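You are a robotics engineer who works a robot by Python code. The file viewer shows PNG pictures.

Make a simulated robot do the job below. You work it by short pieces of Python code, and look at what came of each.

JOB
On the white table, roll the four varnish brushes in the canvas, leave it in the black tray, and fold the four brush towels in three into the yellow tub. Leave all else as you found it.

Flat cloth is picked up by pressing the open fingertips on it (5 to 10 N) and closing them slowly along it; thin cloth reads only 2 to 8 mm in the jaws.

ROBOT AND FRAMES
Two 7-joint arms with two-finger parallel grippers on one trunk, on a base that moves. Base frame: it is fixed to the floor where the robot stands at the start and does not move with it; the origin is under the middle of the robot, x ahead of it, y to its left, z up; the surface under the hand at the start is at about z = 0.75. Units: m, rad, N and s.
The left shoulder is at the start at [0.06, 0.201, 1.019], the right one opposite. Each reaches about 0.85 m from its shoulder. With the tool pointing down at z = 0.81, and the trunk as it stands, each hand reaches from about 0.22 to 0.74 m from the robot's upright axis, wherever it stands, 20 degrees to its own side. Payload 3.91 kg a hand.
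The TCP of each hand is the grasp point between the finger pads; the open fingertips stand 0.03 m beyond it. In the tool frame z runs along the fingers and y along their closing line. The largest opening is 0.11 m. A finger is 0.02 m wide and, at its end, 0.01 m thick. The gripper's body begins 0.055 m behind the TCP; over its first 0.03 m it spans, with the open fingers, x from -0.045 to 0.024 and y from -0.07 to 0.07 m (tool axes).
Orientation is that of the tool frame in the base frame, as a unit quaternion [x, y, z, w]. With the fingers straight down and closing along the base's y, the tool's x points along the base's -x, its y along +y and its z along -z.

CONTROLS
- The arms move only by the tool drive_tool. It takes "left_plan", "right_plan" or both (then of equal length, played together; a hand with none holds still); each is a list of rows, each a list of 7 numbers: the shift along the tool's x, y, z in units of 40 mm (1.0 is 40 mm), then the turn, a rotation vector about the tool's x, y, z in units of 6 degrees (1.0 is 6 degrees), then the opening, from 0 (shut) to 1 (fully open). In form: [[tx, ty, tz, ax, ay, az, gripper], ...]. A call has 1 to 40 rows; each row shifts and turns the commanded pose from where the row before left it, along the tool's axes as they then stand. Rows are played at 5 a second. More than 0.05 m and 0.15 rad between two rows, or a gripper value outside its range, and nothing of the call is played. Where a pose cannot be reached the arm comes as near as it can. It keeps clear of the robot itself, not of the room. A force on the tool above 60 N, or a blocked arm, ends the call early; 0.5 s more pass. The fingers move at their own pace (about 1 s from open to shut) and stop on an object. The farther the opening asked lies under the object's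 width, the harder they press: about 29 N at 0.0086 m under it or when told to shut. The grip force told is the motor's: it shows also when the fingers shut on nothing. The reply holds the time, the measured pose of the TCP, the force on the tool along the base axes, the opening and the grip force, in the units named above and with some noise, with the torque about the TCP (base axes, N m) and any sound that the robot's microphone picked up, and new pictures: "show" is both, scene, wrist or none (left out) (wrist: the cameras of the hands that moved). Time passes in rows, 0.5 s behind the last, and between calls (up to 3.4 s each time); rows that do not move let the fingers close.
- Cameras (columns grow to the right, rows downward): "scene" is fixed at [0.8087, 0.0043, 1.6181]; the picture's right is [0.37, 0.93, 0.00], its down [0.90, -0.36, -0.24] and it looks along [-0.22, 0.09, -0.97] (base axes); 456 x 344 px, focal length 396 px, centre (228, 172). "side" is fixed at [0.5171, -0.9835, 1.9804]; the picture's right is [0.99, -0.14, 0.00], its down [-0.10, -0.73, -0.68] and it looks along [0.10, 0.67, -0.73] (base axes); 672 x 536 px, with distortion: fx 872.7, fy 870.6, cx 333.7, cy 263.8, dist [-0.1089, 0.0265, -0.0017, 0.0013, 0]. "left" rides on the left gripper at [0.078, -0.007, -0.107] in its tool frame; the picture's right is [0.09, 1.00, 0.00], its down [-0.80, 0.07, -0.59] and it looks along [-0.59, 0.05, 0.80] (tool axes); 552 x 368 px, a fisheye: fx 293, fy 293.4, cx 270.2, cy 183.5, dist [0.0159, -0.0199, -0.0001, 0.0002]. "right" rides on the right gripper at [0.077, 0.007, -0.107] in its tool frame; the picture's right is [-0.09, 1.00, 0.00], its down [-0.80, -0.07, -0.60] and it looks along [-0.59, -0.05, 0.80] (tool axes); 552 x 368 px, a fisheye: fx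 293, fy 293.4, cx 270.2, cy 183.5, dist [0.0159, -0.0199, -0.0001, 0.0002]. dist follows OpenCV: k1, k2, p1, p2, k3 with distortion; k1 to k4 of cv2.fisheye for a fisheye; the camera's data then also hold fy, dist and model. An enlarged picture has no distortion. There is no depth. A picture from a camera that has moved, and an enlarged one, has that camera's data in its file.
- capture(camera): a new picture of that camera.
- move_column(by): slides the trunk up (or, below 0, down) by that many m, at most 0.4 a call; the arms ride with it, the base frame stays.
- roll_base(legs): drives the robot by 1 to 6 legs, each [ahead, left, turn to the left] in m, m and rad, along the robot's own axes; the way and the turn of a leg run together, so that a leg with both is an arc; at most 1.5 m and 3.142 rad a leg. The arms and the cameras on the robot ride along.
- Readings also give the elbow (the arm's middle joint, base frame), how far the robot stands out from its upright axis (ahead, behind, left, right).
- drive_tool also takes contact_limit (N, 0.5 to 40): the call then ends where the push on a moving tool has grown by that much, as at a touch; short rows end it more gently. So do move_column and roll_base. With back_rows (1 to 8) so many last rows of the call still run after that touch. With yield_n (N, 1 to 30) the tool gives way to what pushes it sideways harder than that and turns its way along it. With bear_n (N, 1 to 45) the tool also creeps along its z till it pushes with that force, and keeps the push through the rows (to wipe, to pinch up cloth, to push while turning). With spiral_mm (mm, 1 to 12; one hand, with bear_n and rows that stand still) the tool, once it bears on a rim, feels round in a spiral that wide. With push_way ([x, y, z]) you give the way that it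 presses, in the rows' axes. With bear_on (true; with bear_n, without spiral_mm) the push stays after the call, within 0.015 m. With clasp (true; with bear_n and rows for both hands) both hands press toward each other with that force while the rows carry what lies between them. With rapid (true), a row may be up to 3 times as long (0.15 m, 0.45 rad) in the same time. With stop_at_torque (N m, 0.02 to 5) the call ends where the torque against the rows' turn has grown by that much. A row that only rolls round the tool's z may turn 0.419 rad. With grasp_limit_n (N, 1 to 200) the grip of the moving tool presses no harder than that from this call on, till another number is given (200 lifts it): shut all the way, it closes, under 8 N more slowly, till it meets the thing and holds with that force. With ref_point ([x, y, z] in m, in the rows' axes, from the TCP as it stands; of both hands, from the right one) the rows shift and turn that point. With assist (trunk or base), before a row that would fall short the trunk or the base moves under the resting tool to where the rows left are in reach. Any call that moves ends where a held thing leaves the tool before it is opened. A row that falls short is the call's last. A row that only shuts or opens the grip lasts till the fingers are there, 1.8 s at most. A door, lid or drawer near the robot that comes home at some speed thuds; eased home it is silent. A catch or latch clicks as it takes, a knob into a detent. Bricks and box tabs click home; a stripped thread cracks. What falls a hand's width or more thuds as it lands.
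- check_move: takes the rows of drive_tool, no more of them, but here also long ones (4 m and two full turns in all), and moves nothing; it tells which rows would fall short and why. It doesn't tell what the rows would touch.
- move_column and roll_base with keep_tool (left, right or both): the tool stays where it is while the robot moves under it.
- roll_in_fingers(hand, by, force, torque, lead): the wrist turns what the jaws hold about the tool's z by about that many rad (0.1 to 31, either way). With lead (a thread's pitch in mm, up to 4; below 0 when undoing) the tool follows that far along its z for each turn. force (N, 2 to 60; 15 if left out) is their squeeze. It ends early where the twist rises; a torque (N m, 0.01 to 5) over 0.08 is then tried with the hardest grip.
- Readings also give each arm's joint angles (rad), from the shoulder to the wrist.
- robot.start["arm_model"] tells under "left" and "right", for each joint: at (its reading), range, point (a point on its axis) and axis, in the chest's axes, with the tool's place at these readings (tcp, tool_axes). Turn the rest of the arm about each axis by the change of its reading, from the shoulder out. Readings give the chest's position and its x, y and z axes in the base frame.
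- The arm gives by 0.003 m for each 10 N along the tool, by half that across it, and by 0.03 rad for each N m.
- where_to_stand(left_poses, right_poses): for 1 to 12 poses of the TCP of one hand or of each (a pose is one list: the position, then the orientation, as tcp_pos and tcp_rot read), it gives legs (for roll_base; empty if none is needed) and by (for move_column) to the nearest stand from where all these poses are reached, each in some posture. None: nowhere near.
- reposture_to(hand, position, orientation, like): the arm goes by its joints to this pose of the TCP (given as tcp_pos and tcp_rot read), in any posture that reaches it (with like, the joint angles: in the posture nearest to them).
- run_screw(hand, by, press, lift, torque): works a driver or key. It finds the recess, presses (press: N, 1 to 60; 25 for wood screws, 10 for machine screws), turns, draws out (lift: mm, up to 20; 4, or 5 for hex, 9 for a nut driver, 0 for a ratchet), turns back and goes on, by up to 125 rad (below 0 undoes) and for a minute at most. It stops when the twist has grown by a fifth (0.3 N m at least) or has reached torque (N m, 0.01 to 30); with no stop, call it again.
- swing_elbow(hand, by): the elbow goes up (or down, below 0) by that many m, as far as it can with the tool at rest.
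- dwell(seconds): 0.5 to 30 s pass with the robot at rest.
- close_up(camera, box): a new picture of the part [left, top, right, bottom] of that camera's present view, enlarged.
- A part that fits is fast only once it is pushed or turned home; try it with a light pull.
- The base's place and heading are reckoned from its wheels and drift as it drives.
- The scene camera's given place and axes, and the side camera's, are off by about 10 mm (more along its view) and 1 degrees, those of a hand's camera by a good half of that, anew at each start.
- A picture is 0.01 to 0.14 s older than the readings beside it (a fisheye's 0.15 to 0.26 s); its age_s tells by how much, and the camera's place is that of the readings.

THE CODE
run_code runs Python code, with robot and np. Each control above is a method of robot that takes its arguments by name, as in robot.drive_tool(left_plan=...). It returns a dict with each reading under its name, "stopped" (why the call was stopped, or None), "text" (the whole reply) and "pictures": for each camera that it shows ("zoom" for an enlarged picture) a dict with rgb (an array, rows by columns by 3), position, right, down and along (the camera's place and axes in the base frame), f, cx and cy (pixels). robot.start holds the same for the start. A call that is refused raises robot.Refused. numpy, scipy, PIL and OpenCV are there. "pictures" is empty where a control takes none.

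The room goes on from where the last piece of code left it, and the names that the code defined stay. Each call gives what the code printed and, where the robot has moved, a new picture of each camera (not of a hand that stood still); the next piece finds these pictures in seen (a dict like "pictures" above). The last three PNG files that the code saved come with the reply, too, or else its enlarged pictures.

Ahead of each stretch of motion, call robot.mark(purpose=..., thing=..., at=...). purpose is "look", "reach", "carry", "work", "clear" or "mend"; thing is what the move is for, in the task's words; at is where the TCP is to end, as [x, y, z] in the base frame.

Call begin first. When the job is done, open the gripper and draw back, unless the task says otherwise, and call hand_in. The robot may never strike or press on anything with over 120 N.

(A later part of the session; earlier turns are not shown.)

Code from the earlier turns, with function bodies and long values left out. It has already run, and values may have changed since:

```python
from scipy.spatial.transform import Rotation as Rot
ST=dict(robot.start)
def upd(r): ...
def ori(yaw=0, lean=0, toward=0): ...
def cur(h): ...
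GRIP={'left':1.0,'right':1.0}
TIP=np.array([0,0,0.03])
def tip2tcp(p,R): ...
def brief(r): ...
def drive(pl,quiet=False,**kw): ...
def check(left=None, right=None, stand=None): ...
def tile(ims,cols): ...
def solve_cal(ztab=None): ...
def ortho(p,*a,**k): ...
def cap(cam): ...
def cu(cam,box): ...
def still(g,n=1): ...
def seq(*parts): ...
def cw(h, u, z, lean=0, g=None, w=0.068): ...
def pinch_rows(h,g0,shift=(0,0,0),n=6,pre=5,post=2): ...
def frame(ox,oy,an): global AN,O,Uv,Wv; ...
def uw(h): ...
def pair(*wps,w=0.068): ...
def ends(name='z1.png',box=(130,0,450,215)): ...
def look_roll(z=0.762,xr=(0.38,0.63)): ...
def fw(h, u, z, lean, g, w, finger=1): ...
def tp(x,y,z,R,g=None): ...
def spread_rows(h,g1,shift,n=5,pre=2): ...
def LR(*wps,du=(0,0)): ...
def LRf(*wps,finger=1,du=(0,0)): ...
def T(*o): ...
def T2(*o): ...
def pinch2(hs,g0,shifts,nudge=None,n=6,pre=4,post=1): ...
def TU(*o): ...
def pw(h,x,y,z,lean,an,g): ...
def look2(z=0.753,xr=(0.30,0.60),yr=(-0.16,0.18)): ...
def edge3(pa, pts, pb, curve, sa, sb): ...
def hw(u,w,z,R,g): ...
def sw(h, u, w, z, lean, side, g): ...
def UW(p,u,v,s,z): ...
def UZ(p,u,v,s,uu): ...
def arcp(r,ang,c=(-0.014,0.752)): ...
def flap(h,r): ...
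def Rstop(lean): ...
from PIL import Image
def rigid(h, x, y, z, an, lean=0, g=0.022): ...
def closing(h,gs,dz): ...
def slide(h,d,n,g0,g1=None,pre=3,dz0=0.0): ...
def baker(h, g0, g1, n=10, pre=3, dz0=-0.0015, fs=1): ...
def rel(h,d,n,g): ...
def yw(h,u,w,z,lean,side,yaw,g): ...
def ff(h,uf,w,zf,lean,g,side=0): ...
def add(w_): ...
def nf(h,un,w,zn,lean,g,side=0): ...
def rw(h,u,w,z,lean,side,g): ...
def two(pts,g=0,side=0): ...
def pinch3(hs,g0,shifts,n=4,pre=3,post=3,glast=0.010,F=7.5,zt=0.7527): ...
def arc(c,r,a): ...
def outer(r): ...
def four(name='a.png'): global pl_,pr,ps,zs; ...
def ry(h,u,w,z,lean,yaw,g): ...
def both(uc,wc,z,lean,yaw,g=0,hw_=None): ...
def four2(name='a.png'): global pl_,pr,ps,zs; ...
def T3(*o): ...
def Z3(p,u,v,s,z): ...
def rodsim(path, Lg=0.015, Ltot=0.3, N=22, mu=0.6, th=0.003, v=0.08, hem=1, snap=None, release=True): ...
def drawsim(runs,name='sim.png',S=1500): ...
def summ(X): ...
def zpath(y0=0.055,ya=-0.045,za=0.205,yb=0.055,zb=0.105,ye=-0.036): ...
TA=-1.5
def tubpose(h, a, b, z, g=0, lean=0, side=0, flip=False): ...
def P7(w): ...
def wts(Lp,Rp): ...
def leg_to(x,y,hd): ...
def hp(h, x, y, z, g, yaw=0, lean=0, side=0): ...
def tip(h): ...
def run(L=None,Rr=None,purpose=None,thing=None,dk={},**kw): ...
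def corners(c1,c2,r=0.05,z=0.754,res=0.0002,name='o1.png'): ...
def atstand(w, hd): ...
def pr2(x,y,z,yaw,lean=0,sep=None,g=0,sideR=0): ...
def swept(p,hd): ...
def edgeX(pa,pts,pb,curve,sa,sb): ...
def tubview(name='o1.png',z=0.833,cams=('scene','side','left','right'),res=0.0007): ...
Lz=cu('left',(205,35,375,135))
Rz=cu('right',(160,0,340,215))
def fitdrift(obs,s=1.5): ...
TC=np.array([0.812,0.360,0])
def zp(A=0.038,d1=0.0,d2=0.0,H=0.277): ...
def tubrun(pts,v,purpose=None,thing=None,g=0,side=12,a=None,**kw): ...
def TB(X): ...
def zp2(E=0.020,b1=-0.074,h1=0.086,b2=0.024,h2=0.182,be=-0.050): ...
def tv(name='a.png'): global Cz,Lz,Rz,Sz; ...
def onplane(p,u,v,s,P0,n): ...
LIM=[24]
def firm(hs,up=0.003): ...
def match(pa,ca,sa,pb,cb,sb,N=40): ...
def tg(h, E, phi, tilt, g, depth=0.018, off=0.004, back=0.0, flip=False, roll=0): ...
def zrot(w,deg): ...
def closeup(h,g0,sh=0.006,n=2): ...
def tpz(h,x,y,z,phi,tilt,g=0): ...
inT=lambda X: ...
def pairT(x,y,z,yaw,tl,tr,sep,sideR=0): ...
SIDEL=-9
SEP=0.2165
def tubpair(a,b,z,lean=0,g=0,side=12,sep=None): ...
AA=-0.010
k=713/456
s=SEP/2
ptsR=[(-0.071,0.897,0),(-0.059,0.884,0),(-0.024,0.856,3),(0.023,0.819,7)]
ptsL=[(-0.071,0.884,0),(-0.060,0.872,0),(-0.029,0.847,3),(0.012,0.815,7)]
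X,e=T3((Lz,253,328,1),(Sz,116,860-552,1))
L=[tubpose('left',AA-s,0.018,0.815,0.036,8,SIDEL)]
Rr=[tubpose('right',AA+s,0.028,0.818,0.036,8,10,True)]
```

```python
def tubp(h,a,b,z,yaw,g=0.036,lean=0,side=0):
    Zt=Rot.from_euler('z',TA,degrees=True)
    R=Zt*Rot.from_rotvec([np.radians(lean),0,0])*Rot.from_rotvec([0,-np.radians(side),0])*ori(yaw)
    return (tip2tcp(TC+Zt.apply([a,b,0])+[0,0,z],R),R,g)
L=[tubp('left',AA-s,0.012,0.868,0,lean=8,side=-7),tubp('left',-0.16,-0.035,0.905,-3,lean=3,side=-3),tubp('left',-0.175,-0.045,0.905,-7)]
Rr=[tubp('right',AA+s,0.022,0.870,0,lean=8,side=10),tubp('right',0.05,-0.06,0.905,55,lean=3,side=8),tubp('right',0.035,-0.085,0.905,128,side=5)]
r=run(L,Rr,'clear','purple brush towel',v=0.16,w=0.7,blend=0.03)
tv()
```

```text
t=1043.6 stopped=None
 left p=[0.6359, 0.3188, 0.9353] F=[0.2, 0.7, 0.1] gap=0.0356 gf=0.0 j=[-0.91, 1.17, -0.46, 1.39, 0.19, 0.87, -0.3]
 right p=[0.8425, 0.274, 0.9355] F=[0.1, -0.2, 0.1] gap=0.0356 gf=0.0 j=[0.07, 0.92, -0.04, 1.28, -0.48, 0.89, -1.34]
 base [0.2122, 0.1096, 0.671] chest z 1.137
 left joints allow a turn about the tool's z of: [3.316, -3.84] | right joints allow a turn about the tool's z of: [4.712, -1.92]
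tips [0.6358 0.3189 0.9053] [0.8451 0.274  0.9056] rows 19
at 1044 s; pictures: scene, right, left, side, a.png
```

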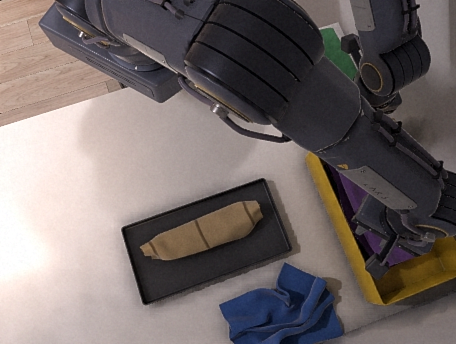

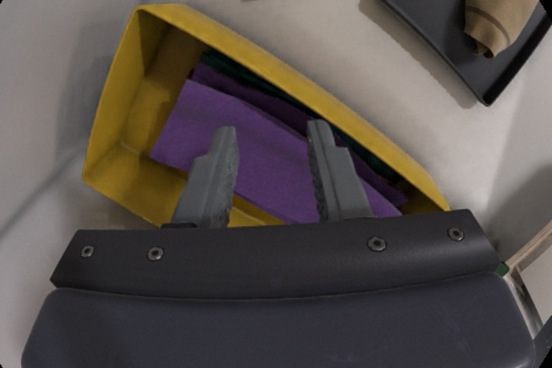

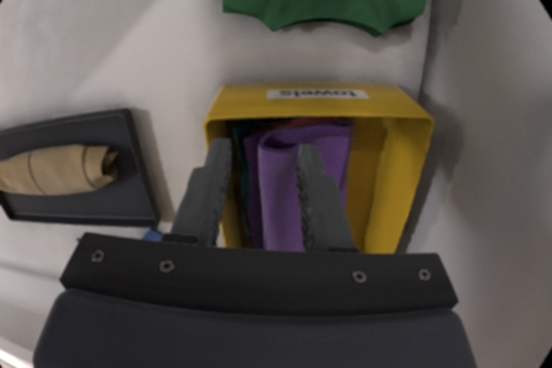

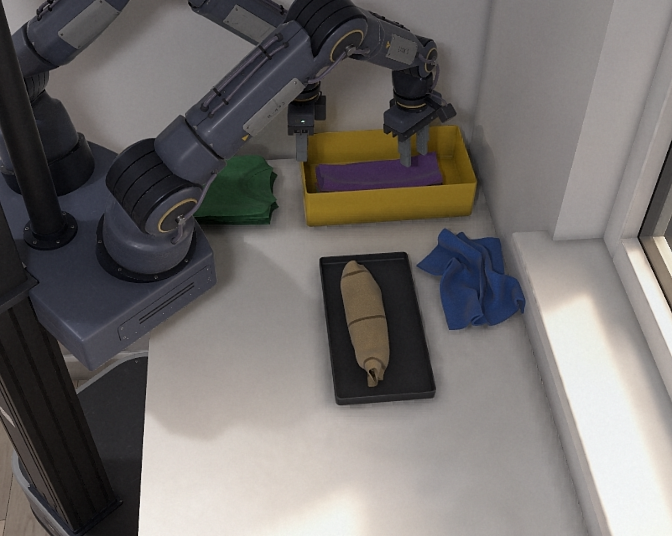

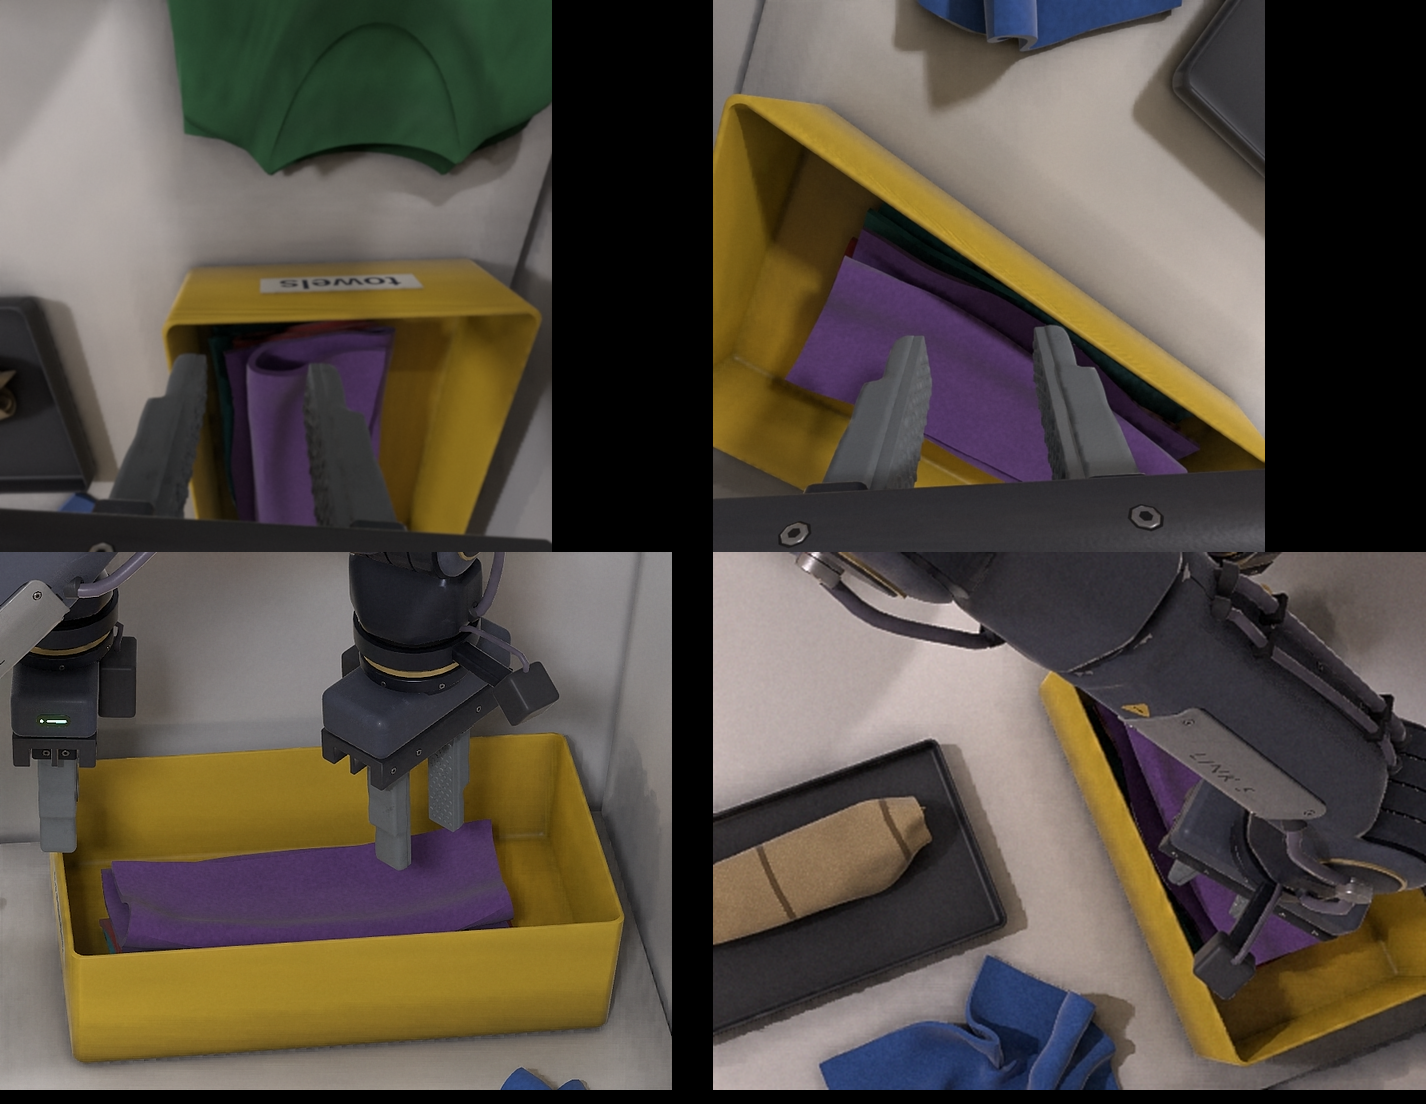

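```python
X,e=T3((Rz,845-713,257,1),(Sz,514,917-552,1));print('fold2 far',TB(X),e)
X,e=T3((Rz,788-713,379,1),(Sz,490,820-552,1));print('top corner far',TB(X),e)
X,e=T3((Lz,386,336,1),(Sz,112,862-552,1));print('top corner near',TB(X),e)
X,e=T3((Lz,249,360,1),(Sz,128,915-552,1));print('fold2 near',TB(X),e)
FLIP=False;DZL=0;SIDEL=0;SEP=0.231;AA=-0.018
A=cu('scene',(205,245,360,344));B=cu('side',(405,215,540,345));C=cap('right')
tile([Image.fromarray(A['rgb']).resize((912,int(912*A['rgb'].shape[0]/A['rgb'].shape[1])),Image.LANCZOS),Image.fromarray(B['rgb'])],2).save('a.png')
print(A['rgb'].shape,B['rgb'].shape)
o=ortho(A,(0.79,1.02),(-0.08,0.18),z=0.754,res=0.0004,grid=0.02)
o2=ortho(B,(0.79,1.02),(-0.08,0.18),z=0.754,res=0.0004,grid=0.02)
tile([o,o2],2).save('o1.png')
```

```text
fold2 far [ 0.1113 -0.0457  0.8008] [1.9, 1.5]
top corner far [0.1109 0.0402 0.8096] [2.9, 2.7]
top corner near [-0.1376  0.0312  0.8005] [6.3, 6.0]
fold2 near [-0.1367 -0.051   0.8263] [9.4, 8.5]
(344, 456, 3) (538, 672, 3)
at 1044 s; pictures: a.png, o1.png
```

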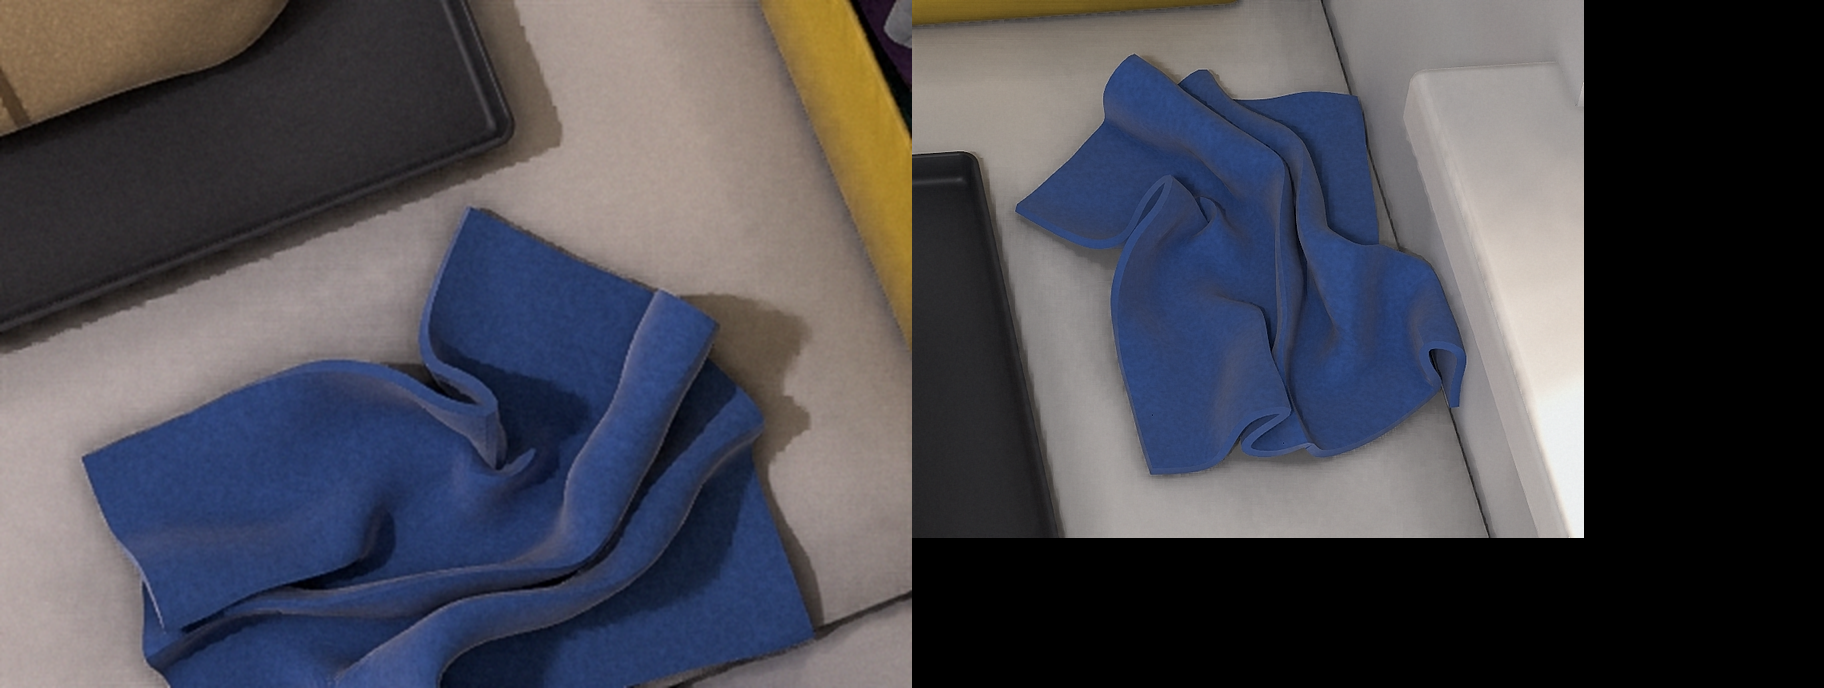

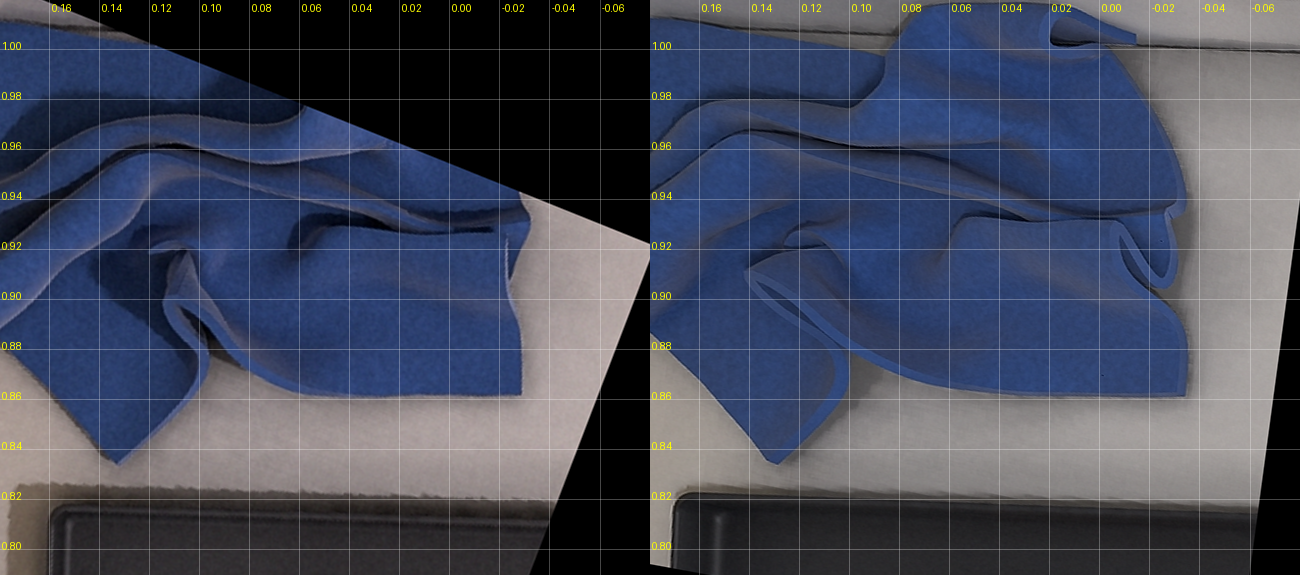

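```python
bx,by,bh=ST['robot x, y, heading'];cz=ST['chest position'][2]
def bl(z,g=0.036): return hp('left',0.855,0.133,z,g,45,-4)
def br(z,g=0.036): return hp('right',0.880,-0.022,z,g,0,-4)
for hd in(-4,0,4,8):
    st=(bx,by,hd,cz)
    Lw=[bl(0.80),bl(0.754),hp('left',0.865,0.155,0.86,0,20,-10),hp('left',0.87,0.172,0.95,0,5,-20),hp('left',0.87,0.172,1.08,0,0,-30)]
    Rw=[br(0.80),br(0.754),hp('right',0.88,-0.04,0.86,0,0,-10),hp('right',0.875,-0.058,0.95,0,0,-20),hp('right',0.87,-0.058,1.08,0,0,-30)]
    print(hd,check(Lw,Rw,st)[:600])
```

```text
-4 every row is in reach
0 every row is in reach
4 every row is in reach
8 every row is in reach
at 1044 s; pictures: scene, side
```

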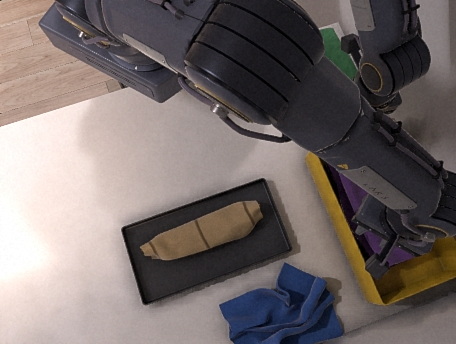

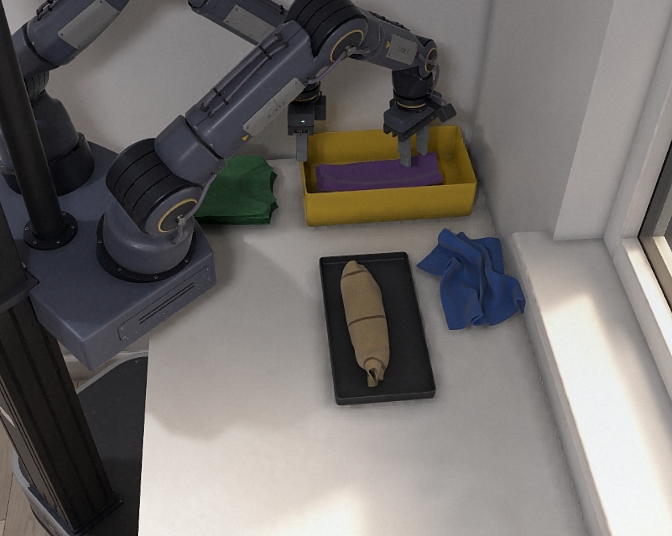

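```python
robot.mark(purpose='reach',thing='blue brush towel',at=[0.855,0.133,0.825])
r=upd(robot.roll_base(legs=[[0,0,float(np.radians(4)-ST['robot x, y, heading'][2])]]));brief(r)
assert not r['stopped']
DRIFT=np.array([0.003,-0.0025,0])
L=[hp('left',0.82,0.12,0.85,0.036,45,-4),bl(0.797)]
Rr=[hp('right',0.868,-0.04,0.85,0.036,0,-4),br(0.797)]
r=run(L,Rr,v=0.2,blend=0.04,hold=1)
corners((0.85,0.135),(0.877,-0.02))
```

```text
t=1045.7 stopped=None
 left p=[0.68, 0.0432, 0.9352] F=[0.4, 0.3, 0.1] gap=0.0356 gf=0.1 j=[-0.9, 1.17, -0.46, 1.39, 0.19, 0.87, -0.3]
 right p=[0.8249, -0.1105, 0.9356] F=[0.1, 0.1, 0.1] gap=0.0356 gf=0.1 j=[0.07, 0.92, -0.04, 1.28, -0.48, 0.89, -1.34]
 base [0.2109, 0.1102, 0.074] chest z 1.137
t=1048.4 stopped=None
 left p=[0.8544, 0.1302, 0.8276] F=[0.5, 0.0, 0.6] gap=0.0356 gf=0.0 j=[-0.44, 1.61, -0.47, 0.58, 0.1, 1.07, -0.48]
 right p=[0.8778, -0.0229, 0.8267] F=[0.0, 0.1, 0.1] gap=0.0356 gf=0.0 j=[0.02, 1.32, -0.01, 0.9, -0.45, 0.89, -1.26]
 base [0.2109, 0.1102, 0.074] chest z 1.137
 left joints allow a turn about the tool's z of: [2.618, -3.665] | right joints allow a turn about the tool's z of: [4.712, -1.92]
tips [0.8558 0.1316 0.7977] [ 0.88   -0.0229  0.7968] rows 8
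at 1048 s; pictures: scene, right, left, side, o1.png
```

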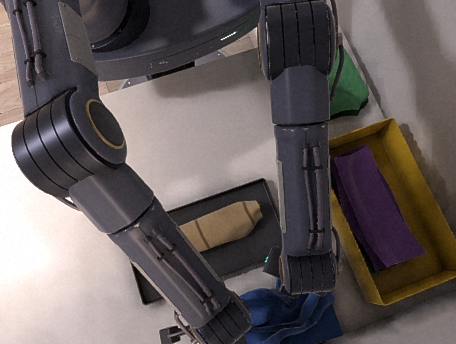

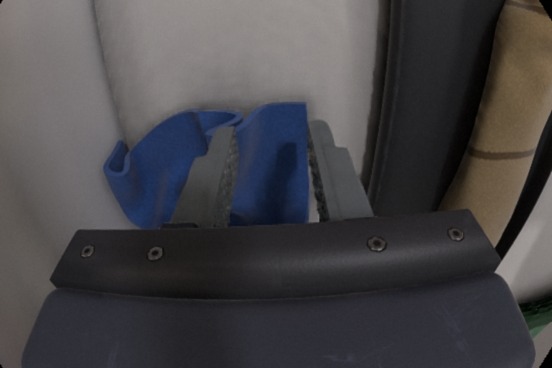

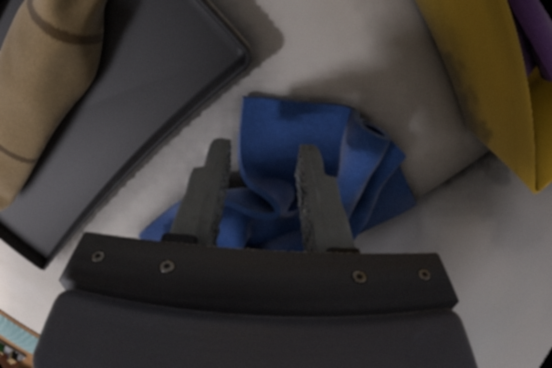

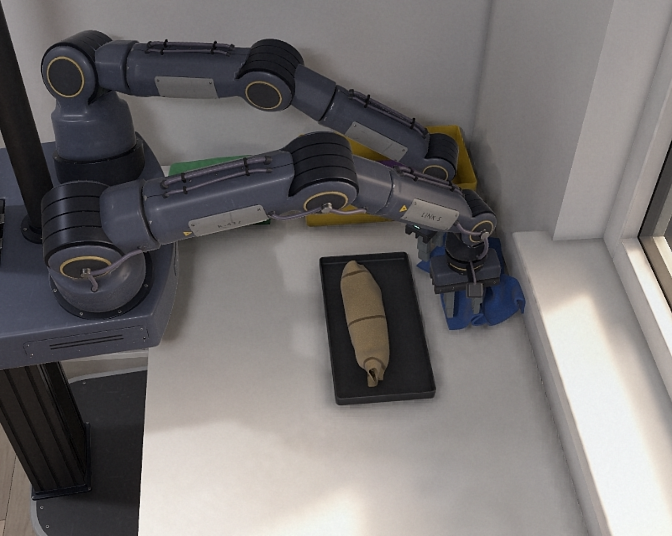

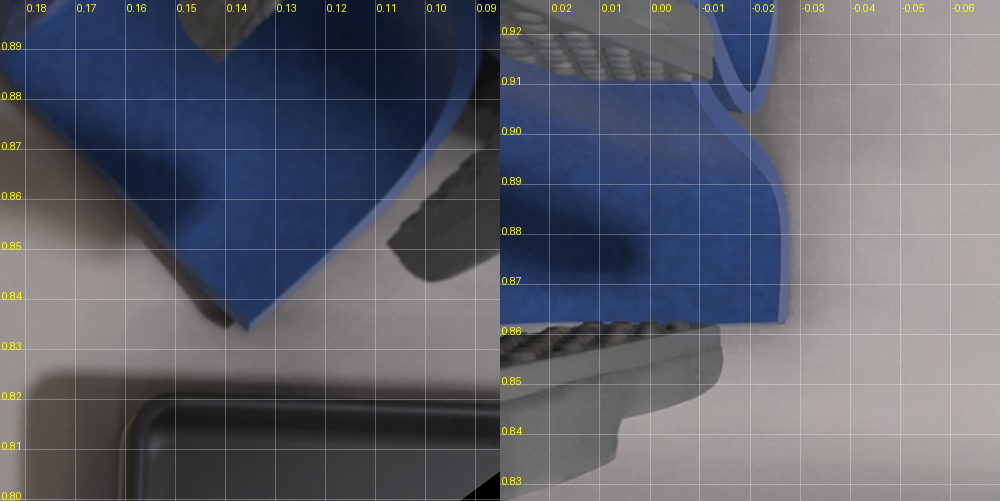

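```python
L=[hp('left',0.8535,0.1362,0.760,0.036,43,-4)]
Rr=[hp('right',0.877,-0.0165,0.760,0.036,0,-4)]
r=run(L,Rr,'reach','blue brush towel',v=0.07,hold=1)
corners((0.85,0.135),(0.877,-0.02))
tile([Image.fromarray(cu(h,(170,60,380,220))['rgb']) for h in('left','right')],2).save('a.png')
```

```text
t=1049.7 stopped=None
 left p=[0.852, 0.1349, 0.7898] F=[0.2, 0.3, 0.5] gap=0.0356 gf=0.0 j=[-0.41, 1.68, -0.46, 0.55, 0.09, 1.02, -0.51]
 right p=[0.8753, -0.0161, 0.7913] F=[-0.2, 0.1, 2.5] gap=0.0356 gf=0.5 j=[0.03, 1.4, -0.02, 0.86, -0.45, 0.85, -1.25]
 base [0.2109, 0.1102, 0.074] chest z 1.137
 left joints allow a turn about the tool's z of: [2.618, -3.665] | right joints allow a turn about the tool's z of: [4.712, -1.92]
tips [0.8537 0.1363 0.7599] [ 0.8775 -0.0162  0.7614] rows 5
at 1050 s; pictures: scene, right, left, side, o1.png, a.png
```

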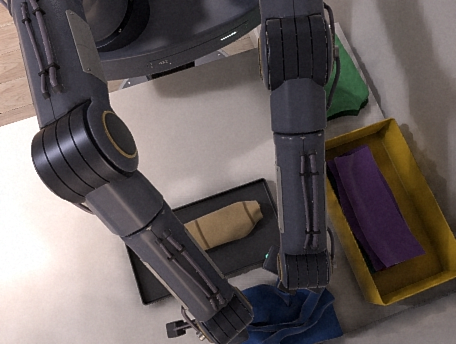

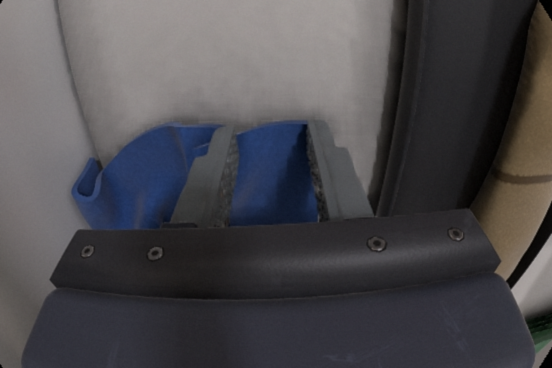

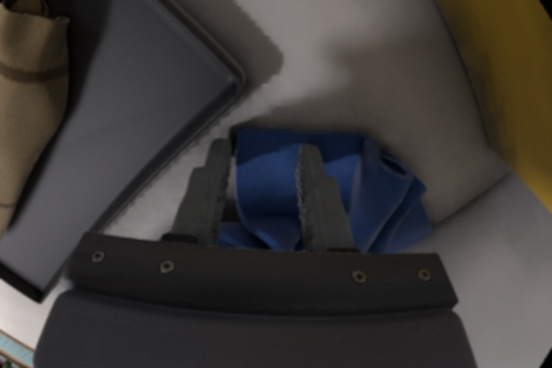

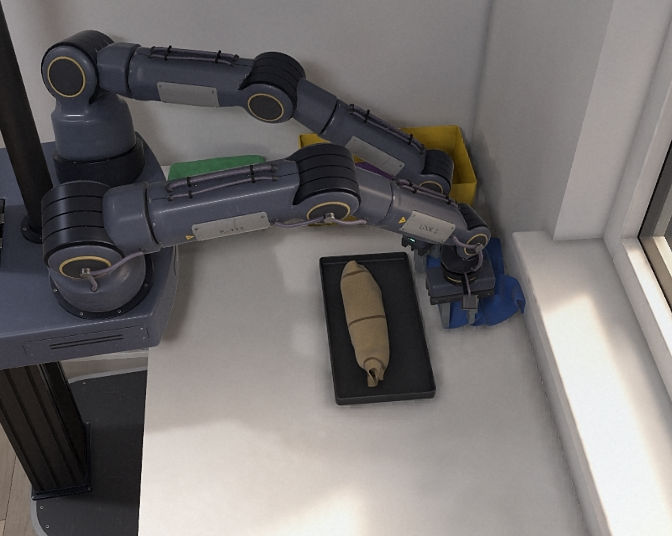

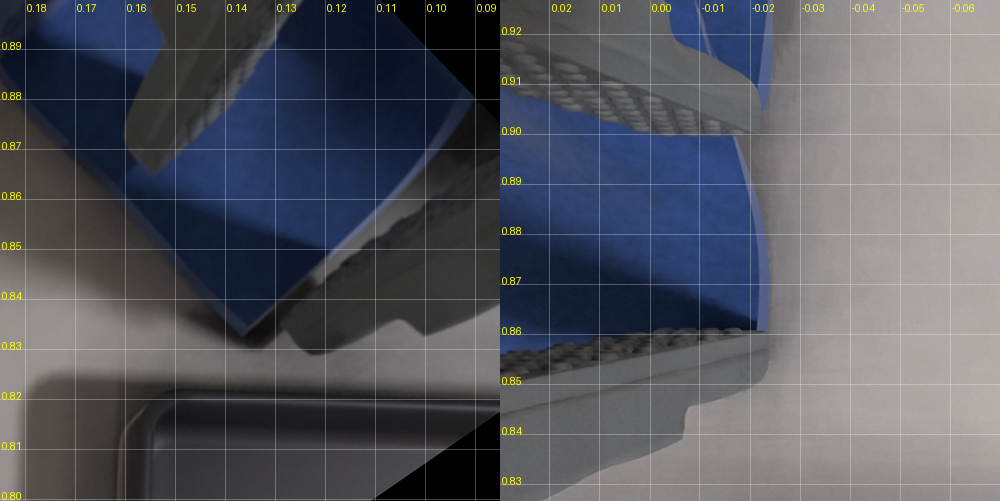

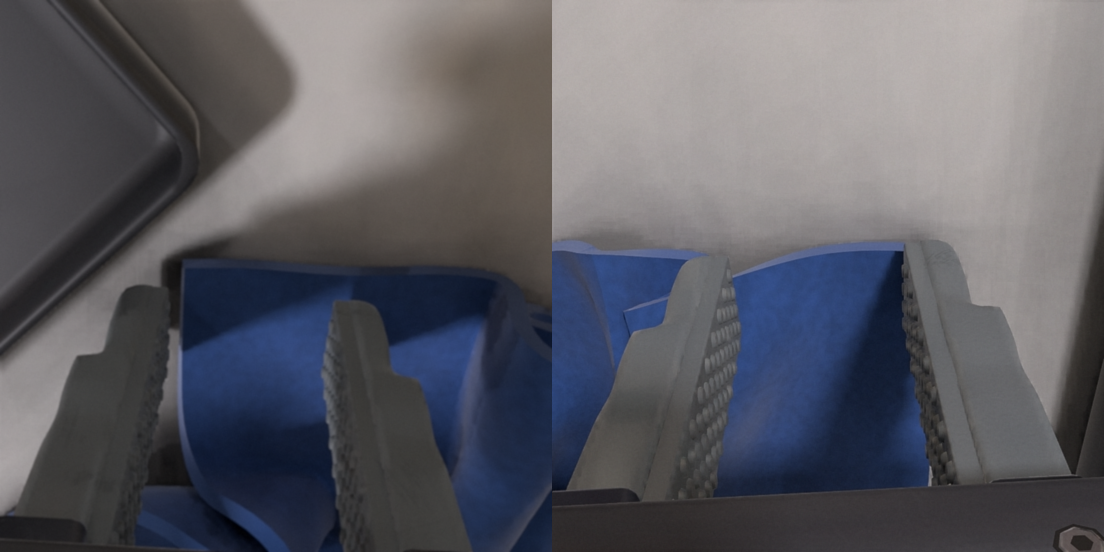

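```python
def pinch4(hs,g0,shifts,first,n=4,pre=3,post=2,glast=0.014,F=7,zt=0.754):
    out={}
    for h in hs:
        p,R=cur(h);s=R.inv().apply(np.asarray(shifts[h],float))/0.04
        gs=list(np.linspace(g0[h],glast,n+1)[1:])+[0.0];prev=g0[h];rows=still(g0[h],pre+1)
        rows[0][:3]=[float(x) for x in R.inv().apply(first[h])/0.04]
        rows[1][:3]=[float(x) for x in R.inv().apply([0,0,min(0,zt-(p+R.apply(TIP))[2])])/0.04]
        for g_ in gs:
            f=(prev-g_)/g0[h];rows.append([float(s[0]*f),float(s[1]*f),0.0,0,0,0,float(g_/0.11)]);prev=g_
        out[h+'_plan']=rows+still(0,post)
    r=drive(out,bear_n=F,quiet=True)
    for h in hs: GRIP[h]=0;print(h,tip(h),'gap',ST[h+'_finger_gap'],'gf',ST[h+'_finger_force'],'F',ST[h+'_contact_force'])
robot.mark(purpose='work',thing='blue brush towel',at=[0.863,0.146,0.783])
pinch4(['left','right'],{'left':0.036,'right':0.030},{'left':[0.016*0.731,0.016*0.682,0],'right':[0.013,0,0]},{'left':[-0.001,0.0012,0],'right':[-0.0035,0.001,0]})
tile([Image.fromarray(cu(h,(170,60,380,220))['rgb']) for h in('left','right')],2).save('a.png')
```

```text
left [0.8652 0.1477 0.753 ] gap 0.0042 gf 29.2 F [-0.9, -0.9, 6.8]
right [ 0.8858 -0.0151  0.7537] gap 0.0052 gf 7.7 F [-1.9, 0.2, 6.4]
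at 1052 s; pictures: scene, right, left, side, a.png
```

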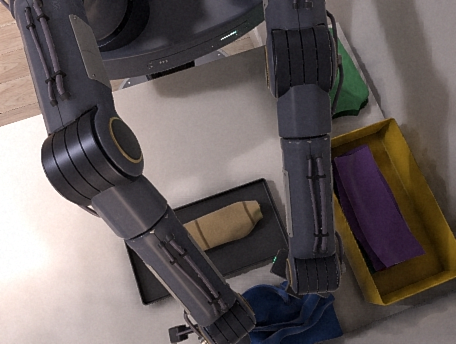

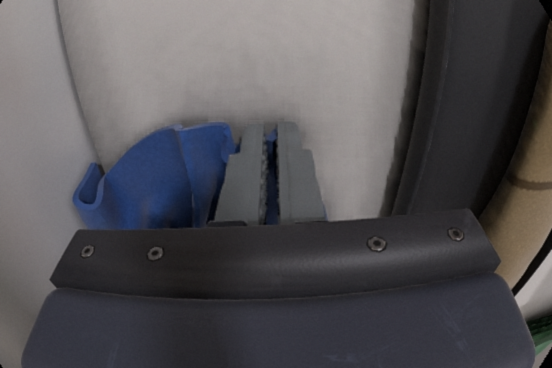

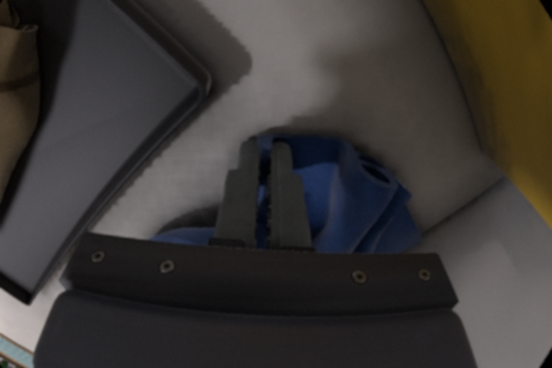

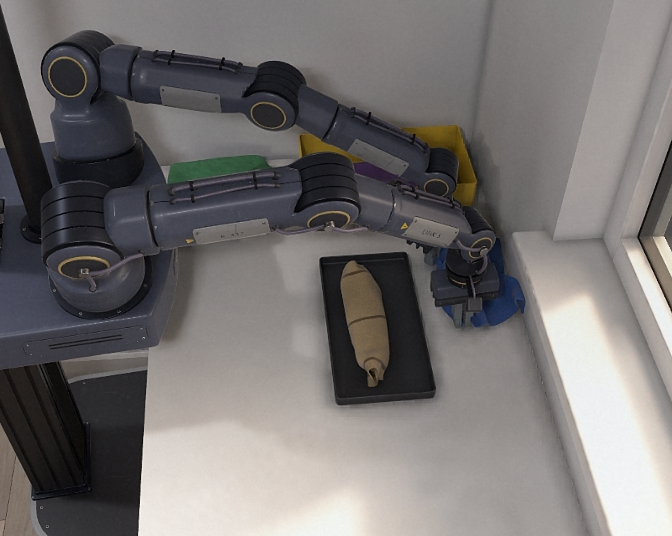

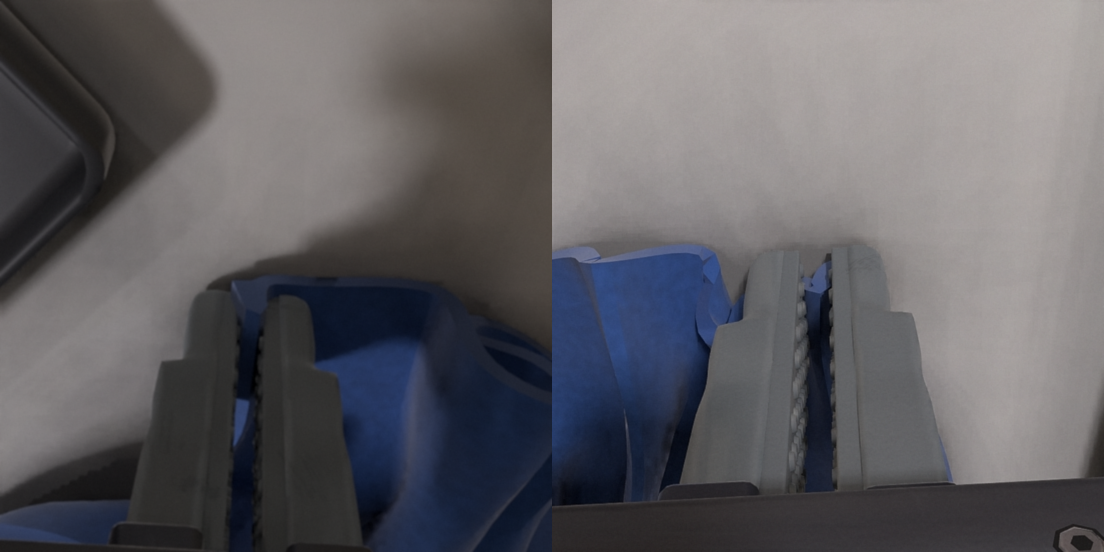

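```python
print(LIM)
ok=firm(['left','right'])
print(ok)
if ok:
    L=[hp('left',0.863,0.148,0.785,0,38,-5),hp('left',0.862,0.156,0.84,0,20,-9)]
    Rr=[hp('right',0.882,-0.018,0.785,0,0,-5),hp('right',0.874,-0.036,0.84,0,0,-9)]
    r=run(L,Rr,'carry','blue brush towel',v=0.09,blend=0.02)
    Lz=cu('left',(150,20,400,220));Rz=cu('right',(150,20,400,220));Sz=cu('side',(390,170,550,350))
    tile([Image.fromarray(q['rgb']) for q in(Lz,Rz,Sz)],2).save('a.png')
```

```text
[24]
[('left', 0.0042, 28.9), ('right', 0.004, 27.8)]
True
t=1054.8 stopped=None
 left p=[0.8561, 0.1541, 0.869] F=[0.5, 0.1, -0.3] gap=0.0042 gf=29.0 j=[-0.48, 1.43, -0.42, 0.84, -0.02, 0.9, -0.9]
 right p=[0.8688, -0.0352, 0.869] F=[-0.1, 0.1, -0.1] gap=0.0040 gf=27.5 j=[-0.0, 1.16, -0.04, 1.11, -0.48, 0.76, -1.2]
 base [0.2109, 0.1102, 0.074] chest z 1.137
 left joints allow a turn about the tool's z of: [2.269, -4.189] | right joints allow a turn about the tool's z of: [4.887, -2.094]
tips [0.8605 0.1559 0.8394] [ 0.8735 -0.0353  0.8394] rows 6
at 1055 s; pictures: scene, right, left, side, a.png
```

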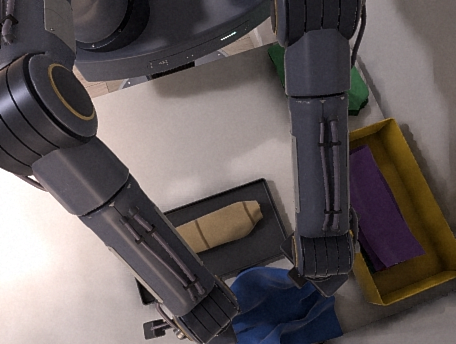

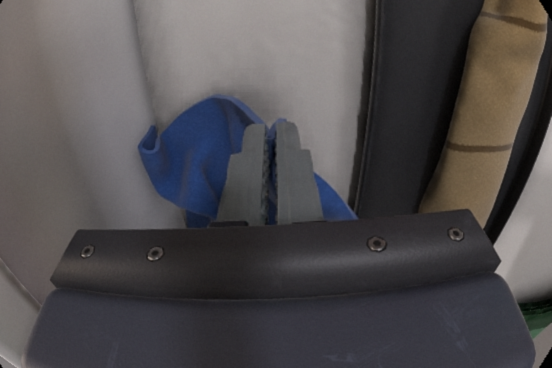

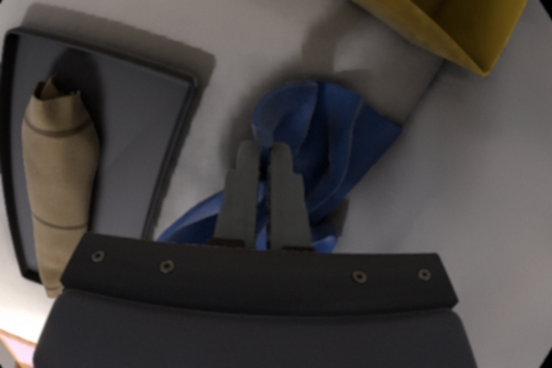

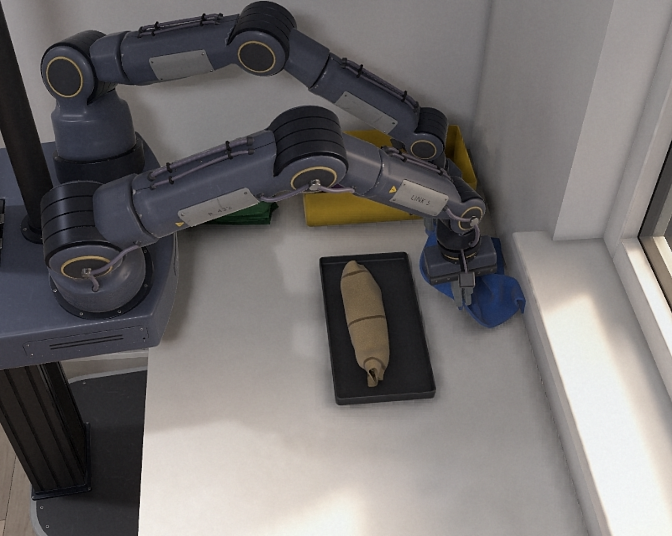

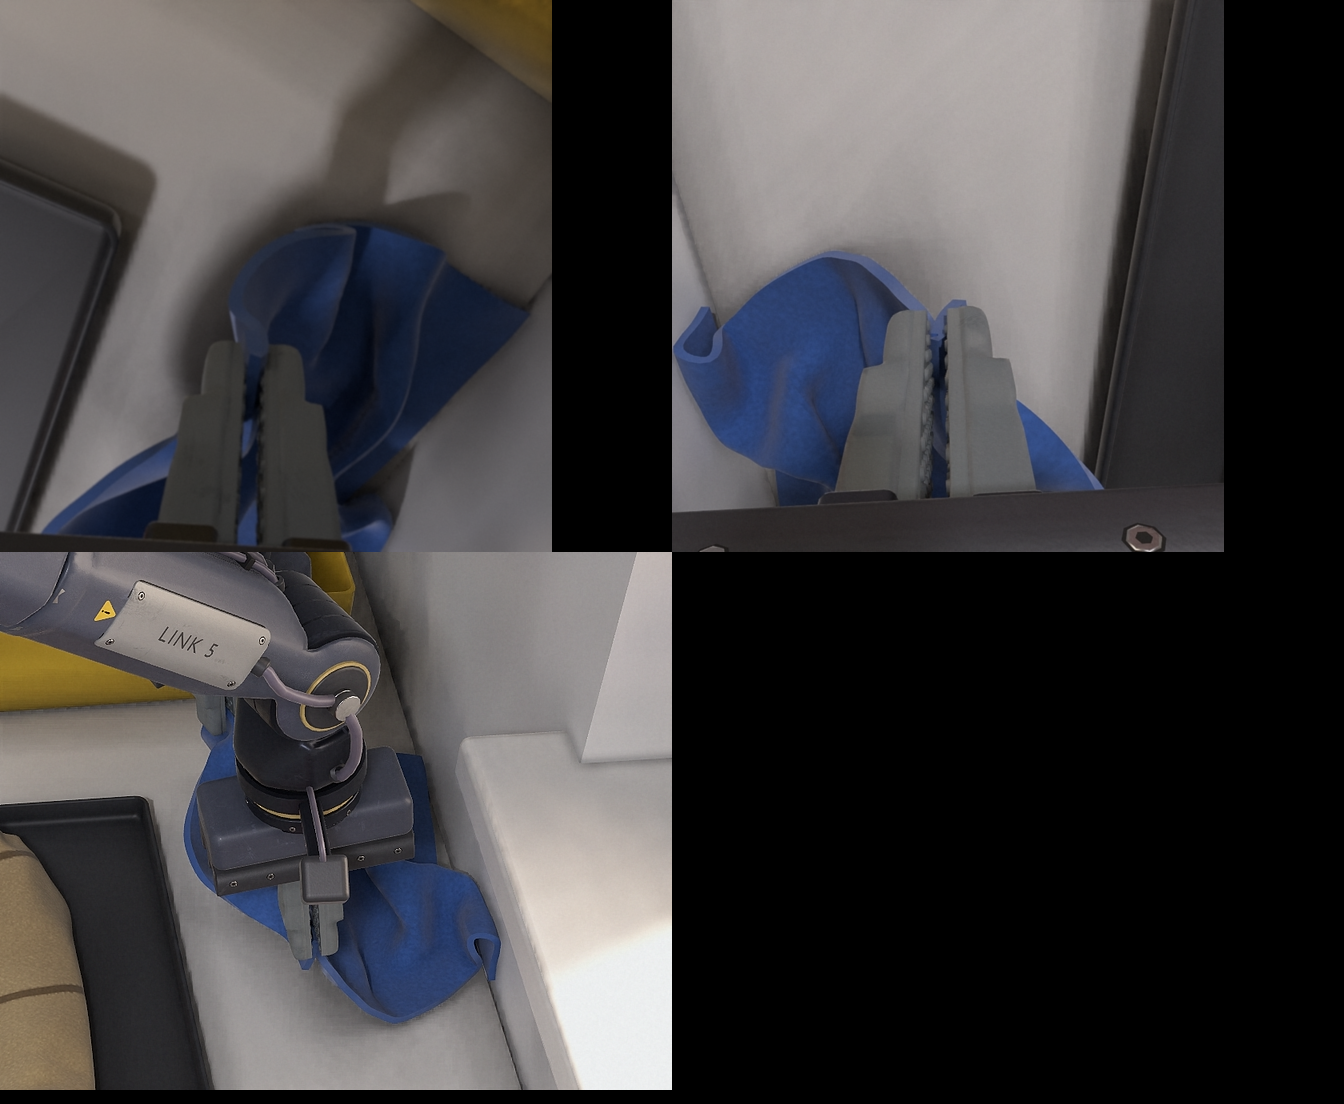

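```python
w1=pr2(0.868,0.062,0.93,0,-17,0.220);w2=pr2(0.866,0.066,1.075,2,-28,0.227)
r=run([w1[0],w2[0]],[w1[1],w2[1]],v=0.14,blend=0.04,hold=1)
Lz=cu('left',(130,0,420,220));Rz=cu('right',(130,0,420,220));Sz=cu('side',(370,110,570,350))
tile([Image.fromarray(q['rgb']) for q in(Lz,Rz,Sz)],2).save('a.png')
```

```text
t=1057.4 stopped=None
 left p=[0.8474, 0.1798, 1.1018] F=[0.9, -0.2, -0.2] gap=0.0042 gf=29.3 j=[-0.67, 0.88, -0.46, 1.24, -0.18, 0.74, -1.16]
 right p=[0.8541, -0.0483, 1.1021] F=[-0.4, 0.3, -0.1] gap=0.0040 gf=27.5 j=[-0.14, 0.61, -0.05, 1.43, -0.55, 0.7, -1.16]
 base [0.2109, 0.1102, 0.074] chest z 1.137
 left joints allow a turn about the tool's z of: [2.269, -4.887] | right joints allow a turn about the tool's z of: [5.236, -2.094]
tips [0.8615 0.1803 1.0753] [ 0.8683 -0.0477  1.0757] rows 11
at 1058 s; pictures: scene, right, left, side, a.png
```

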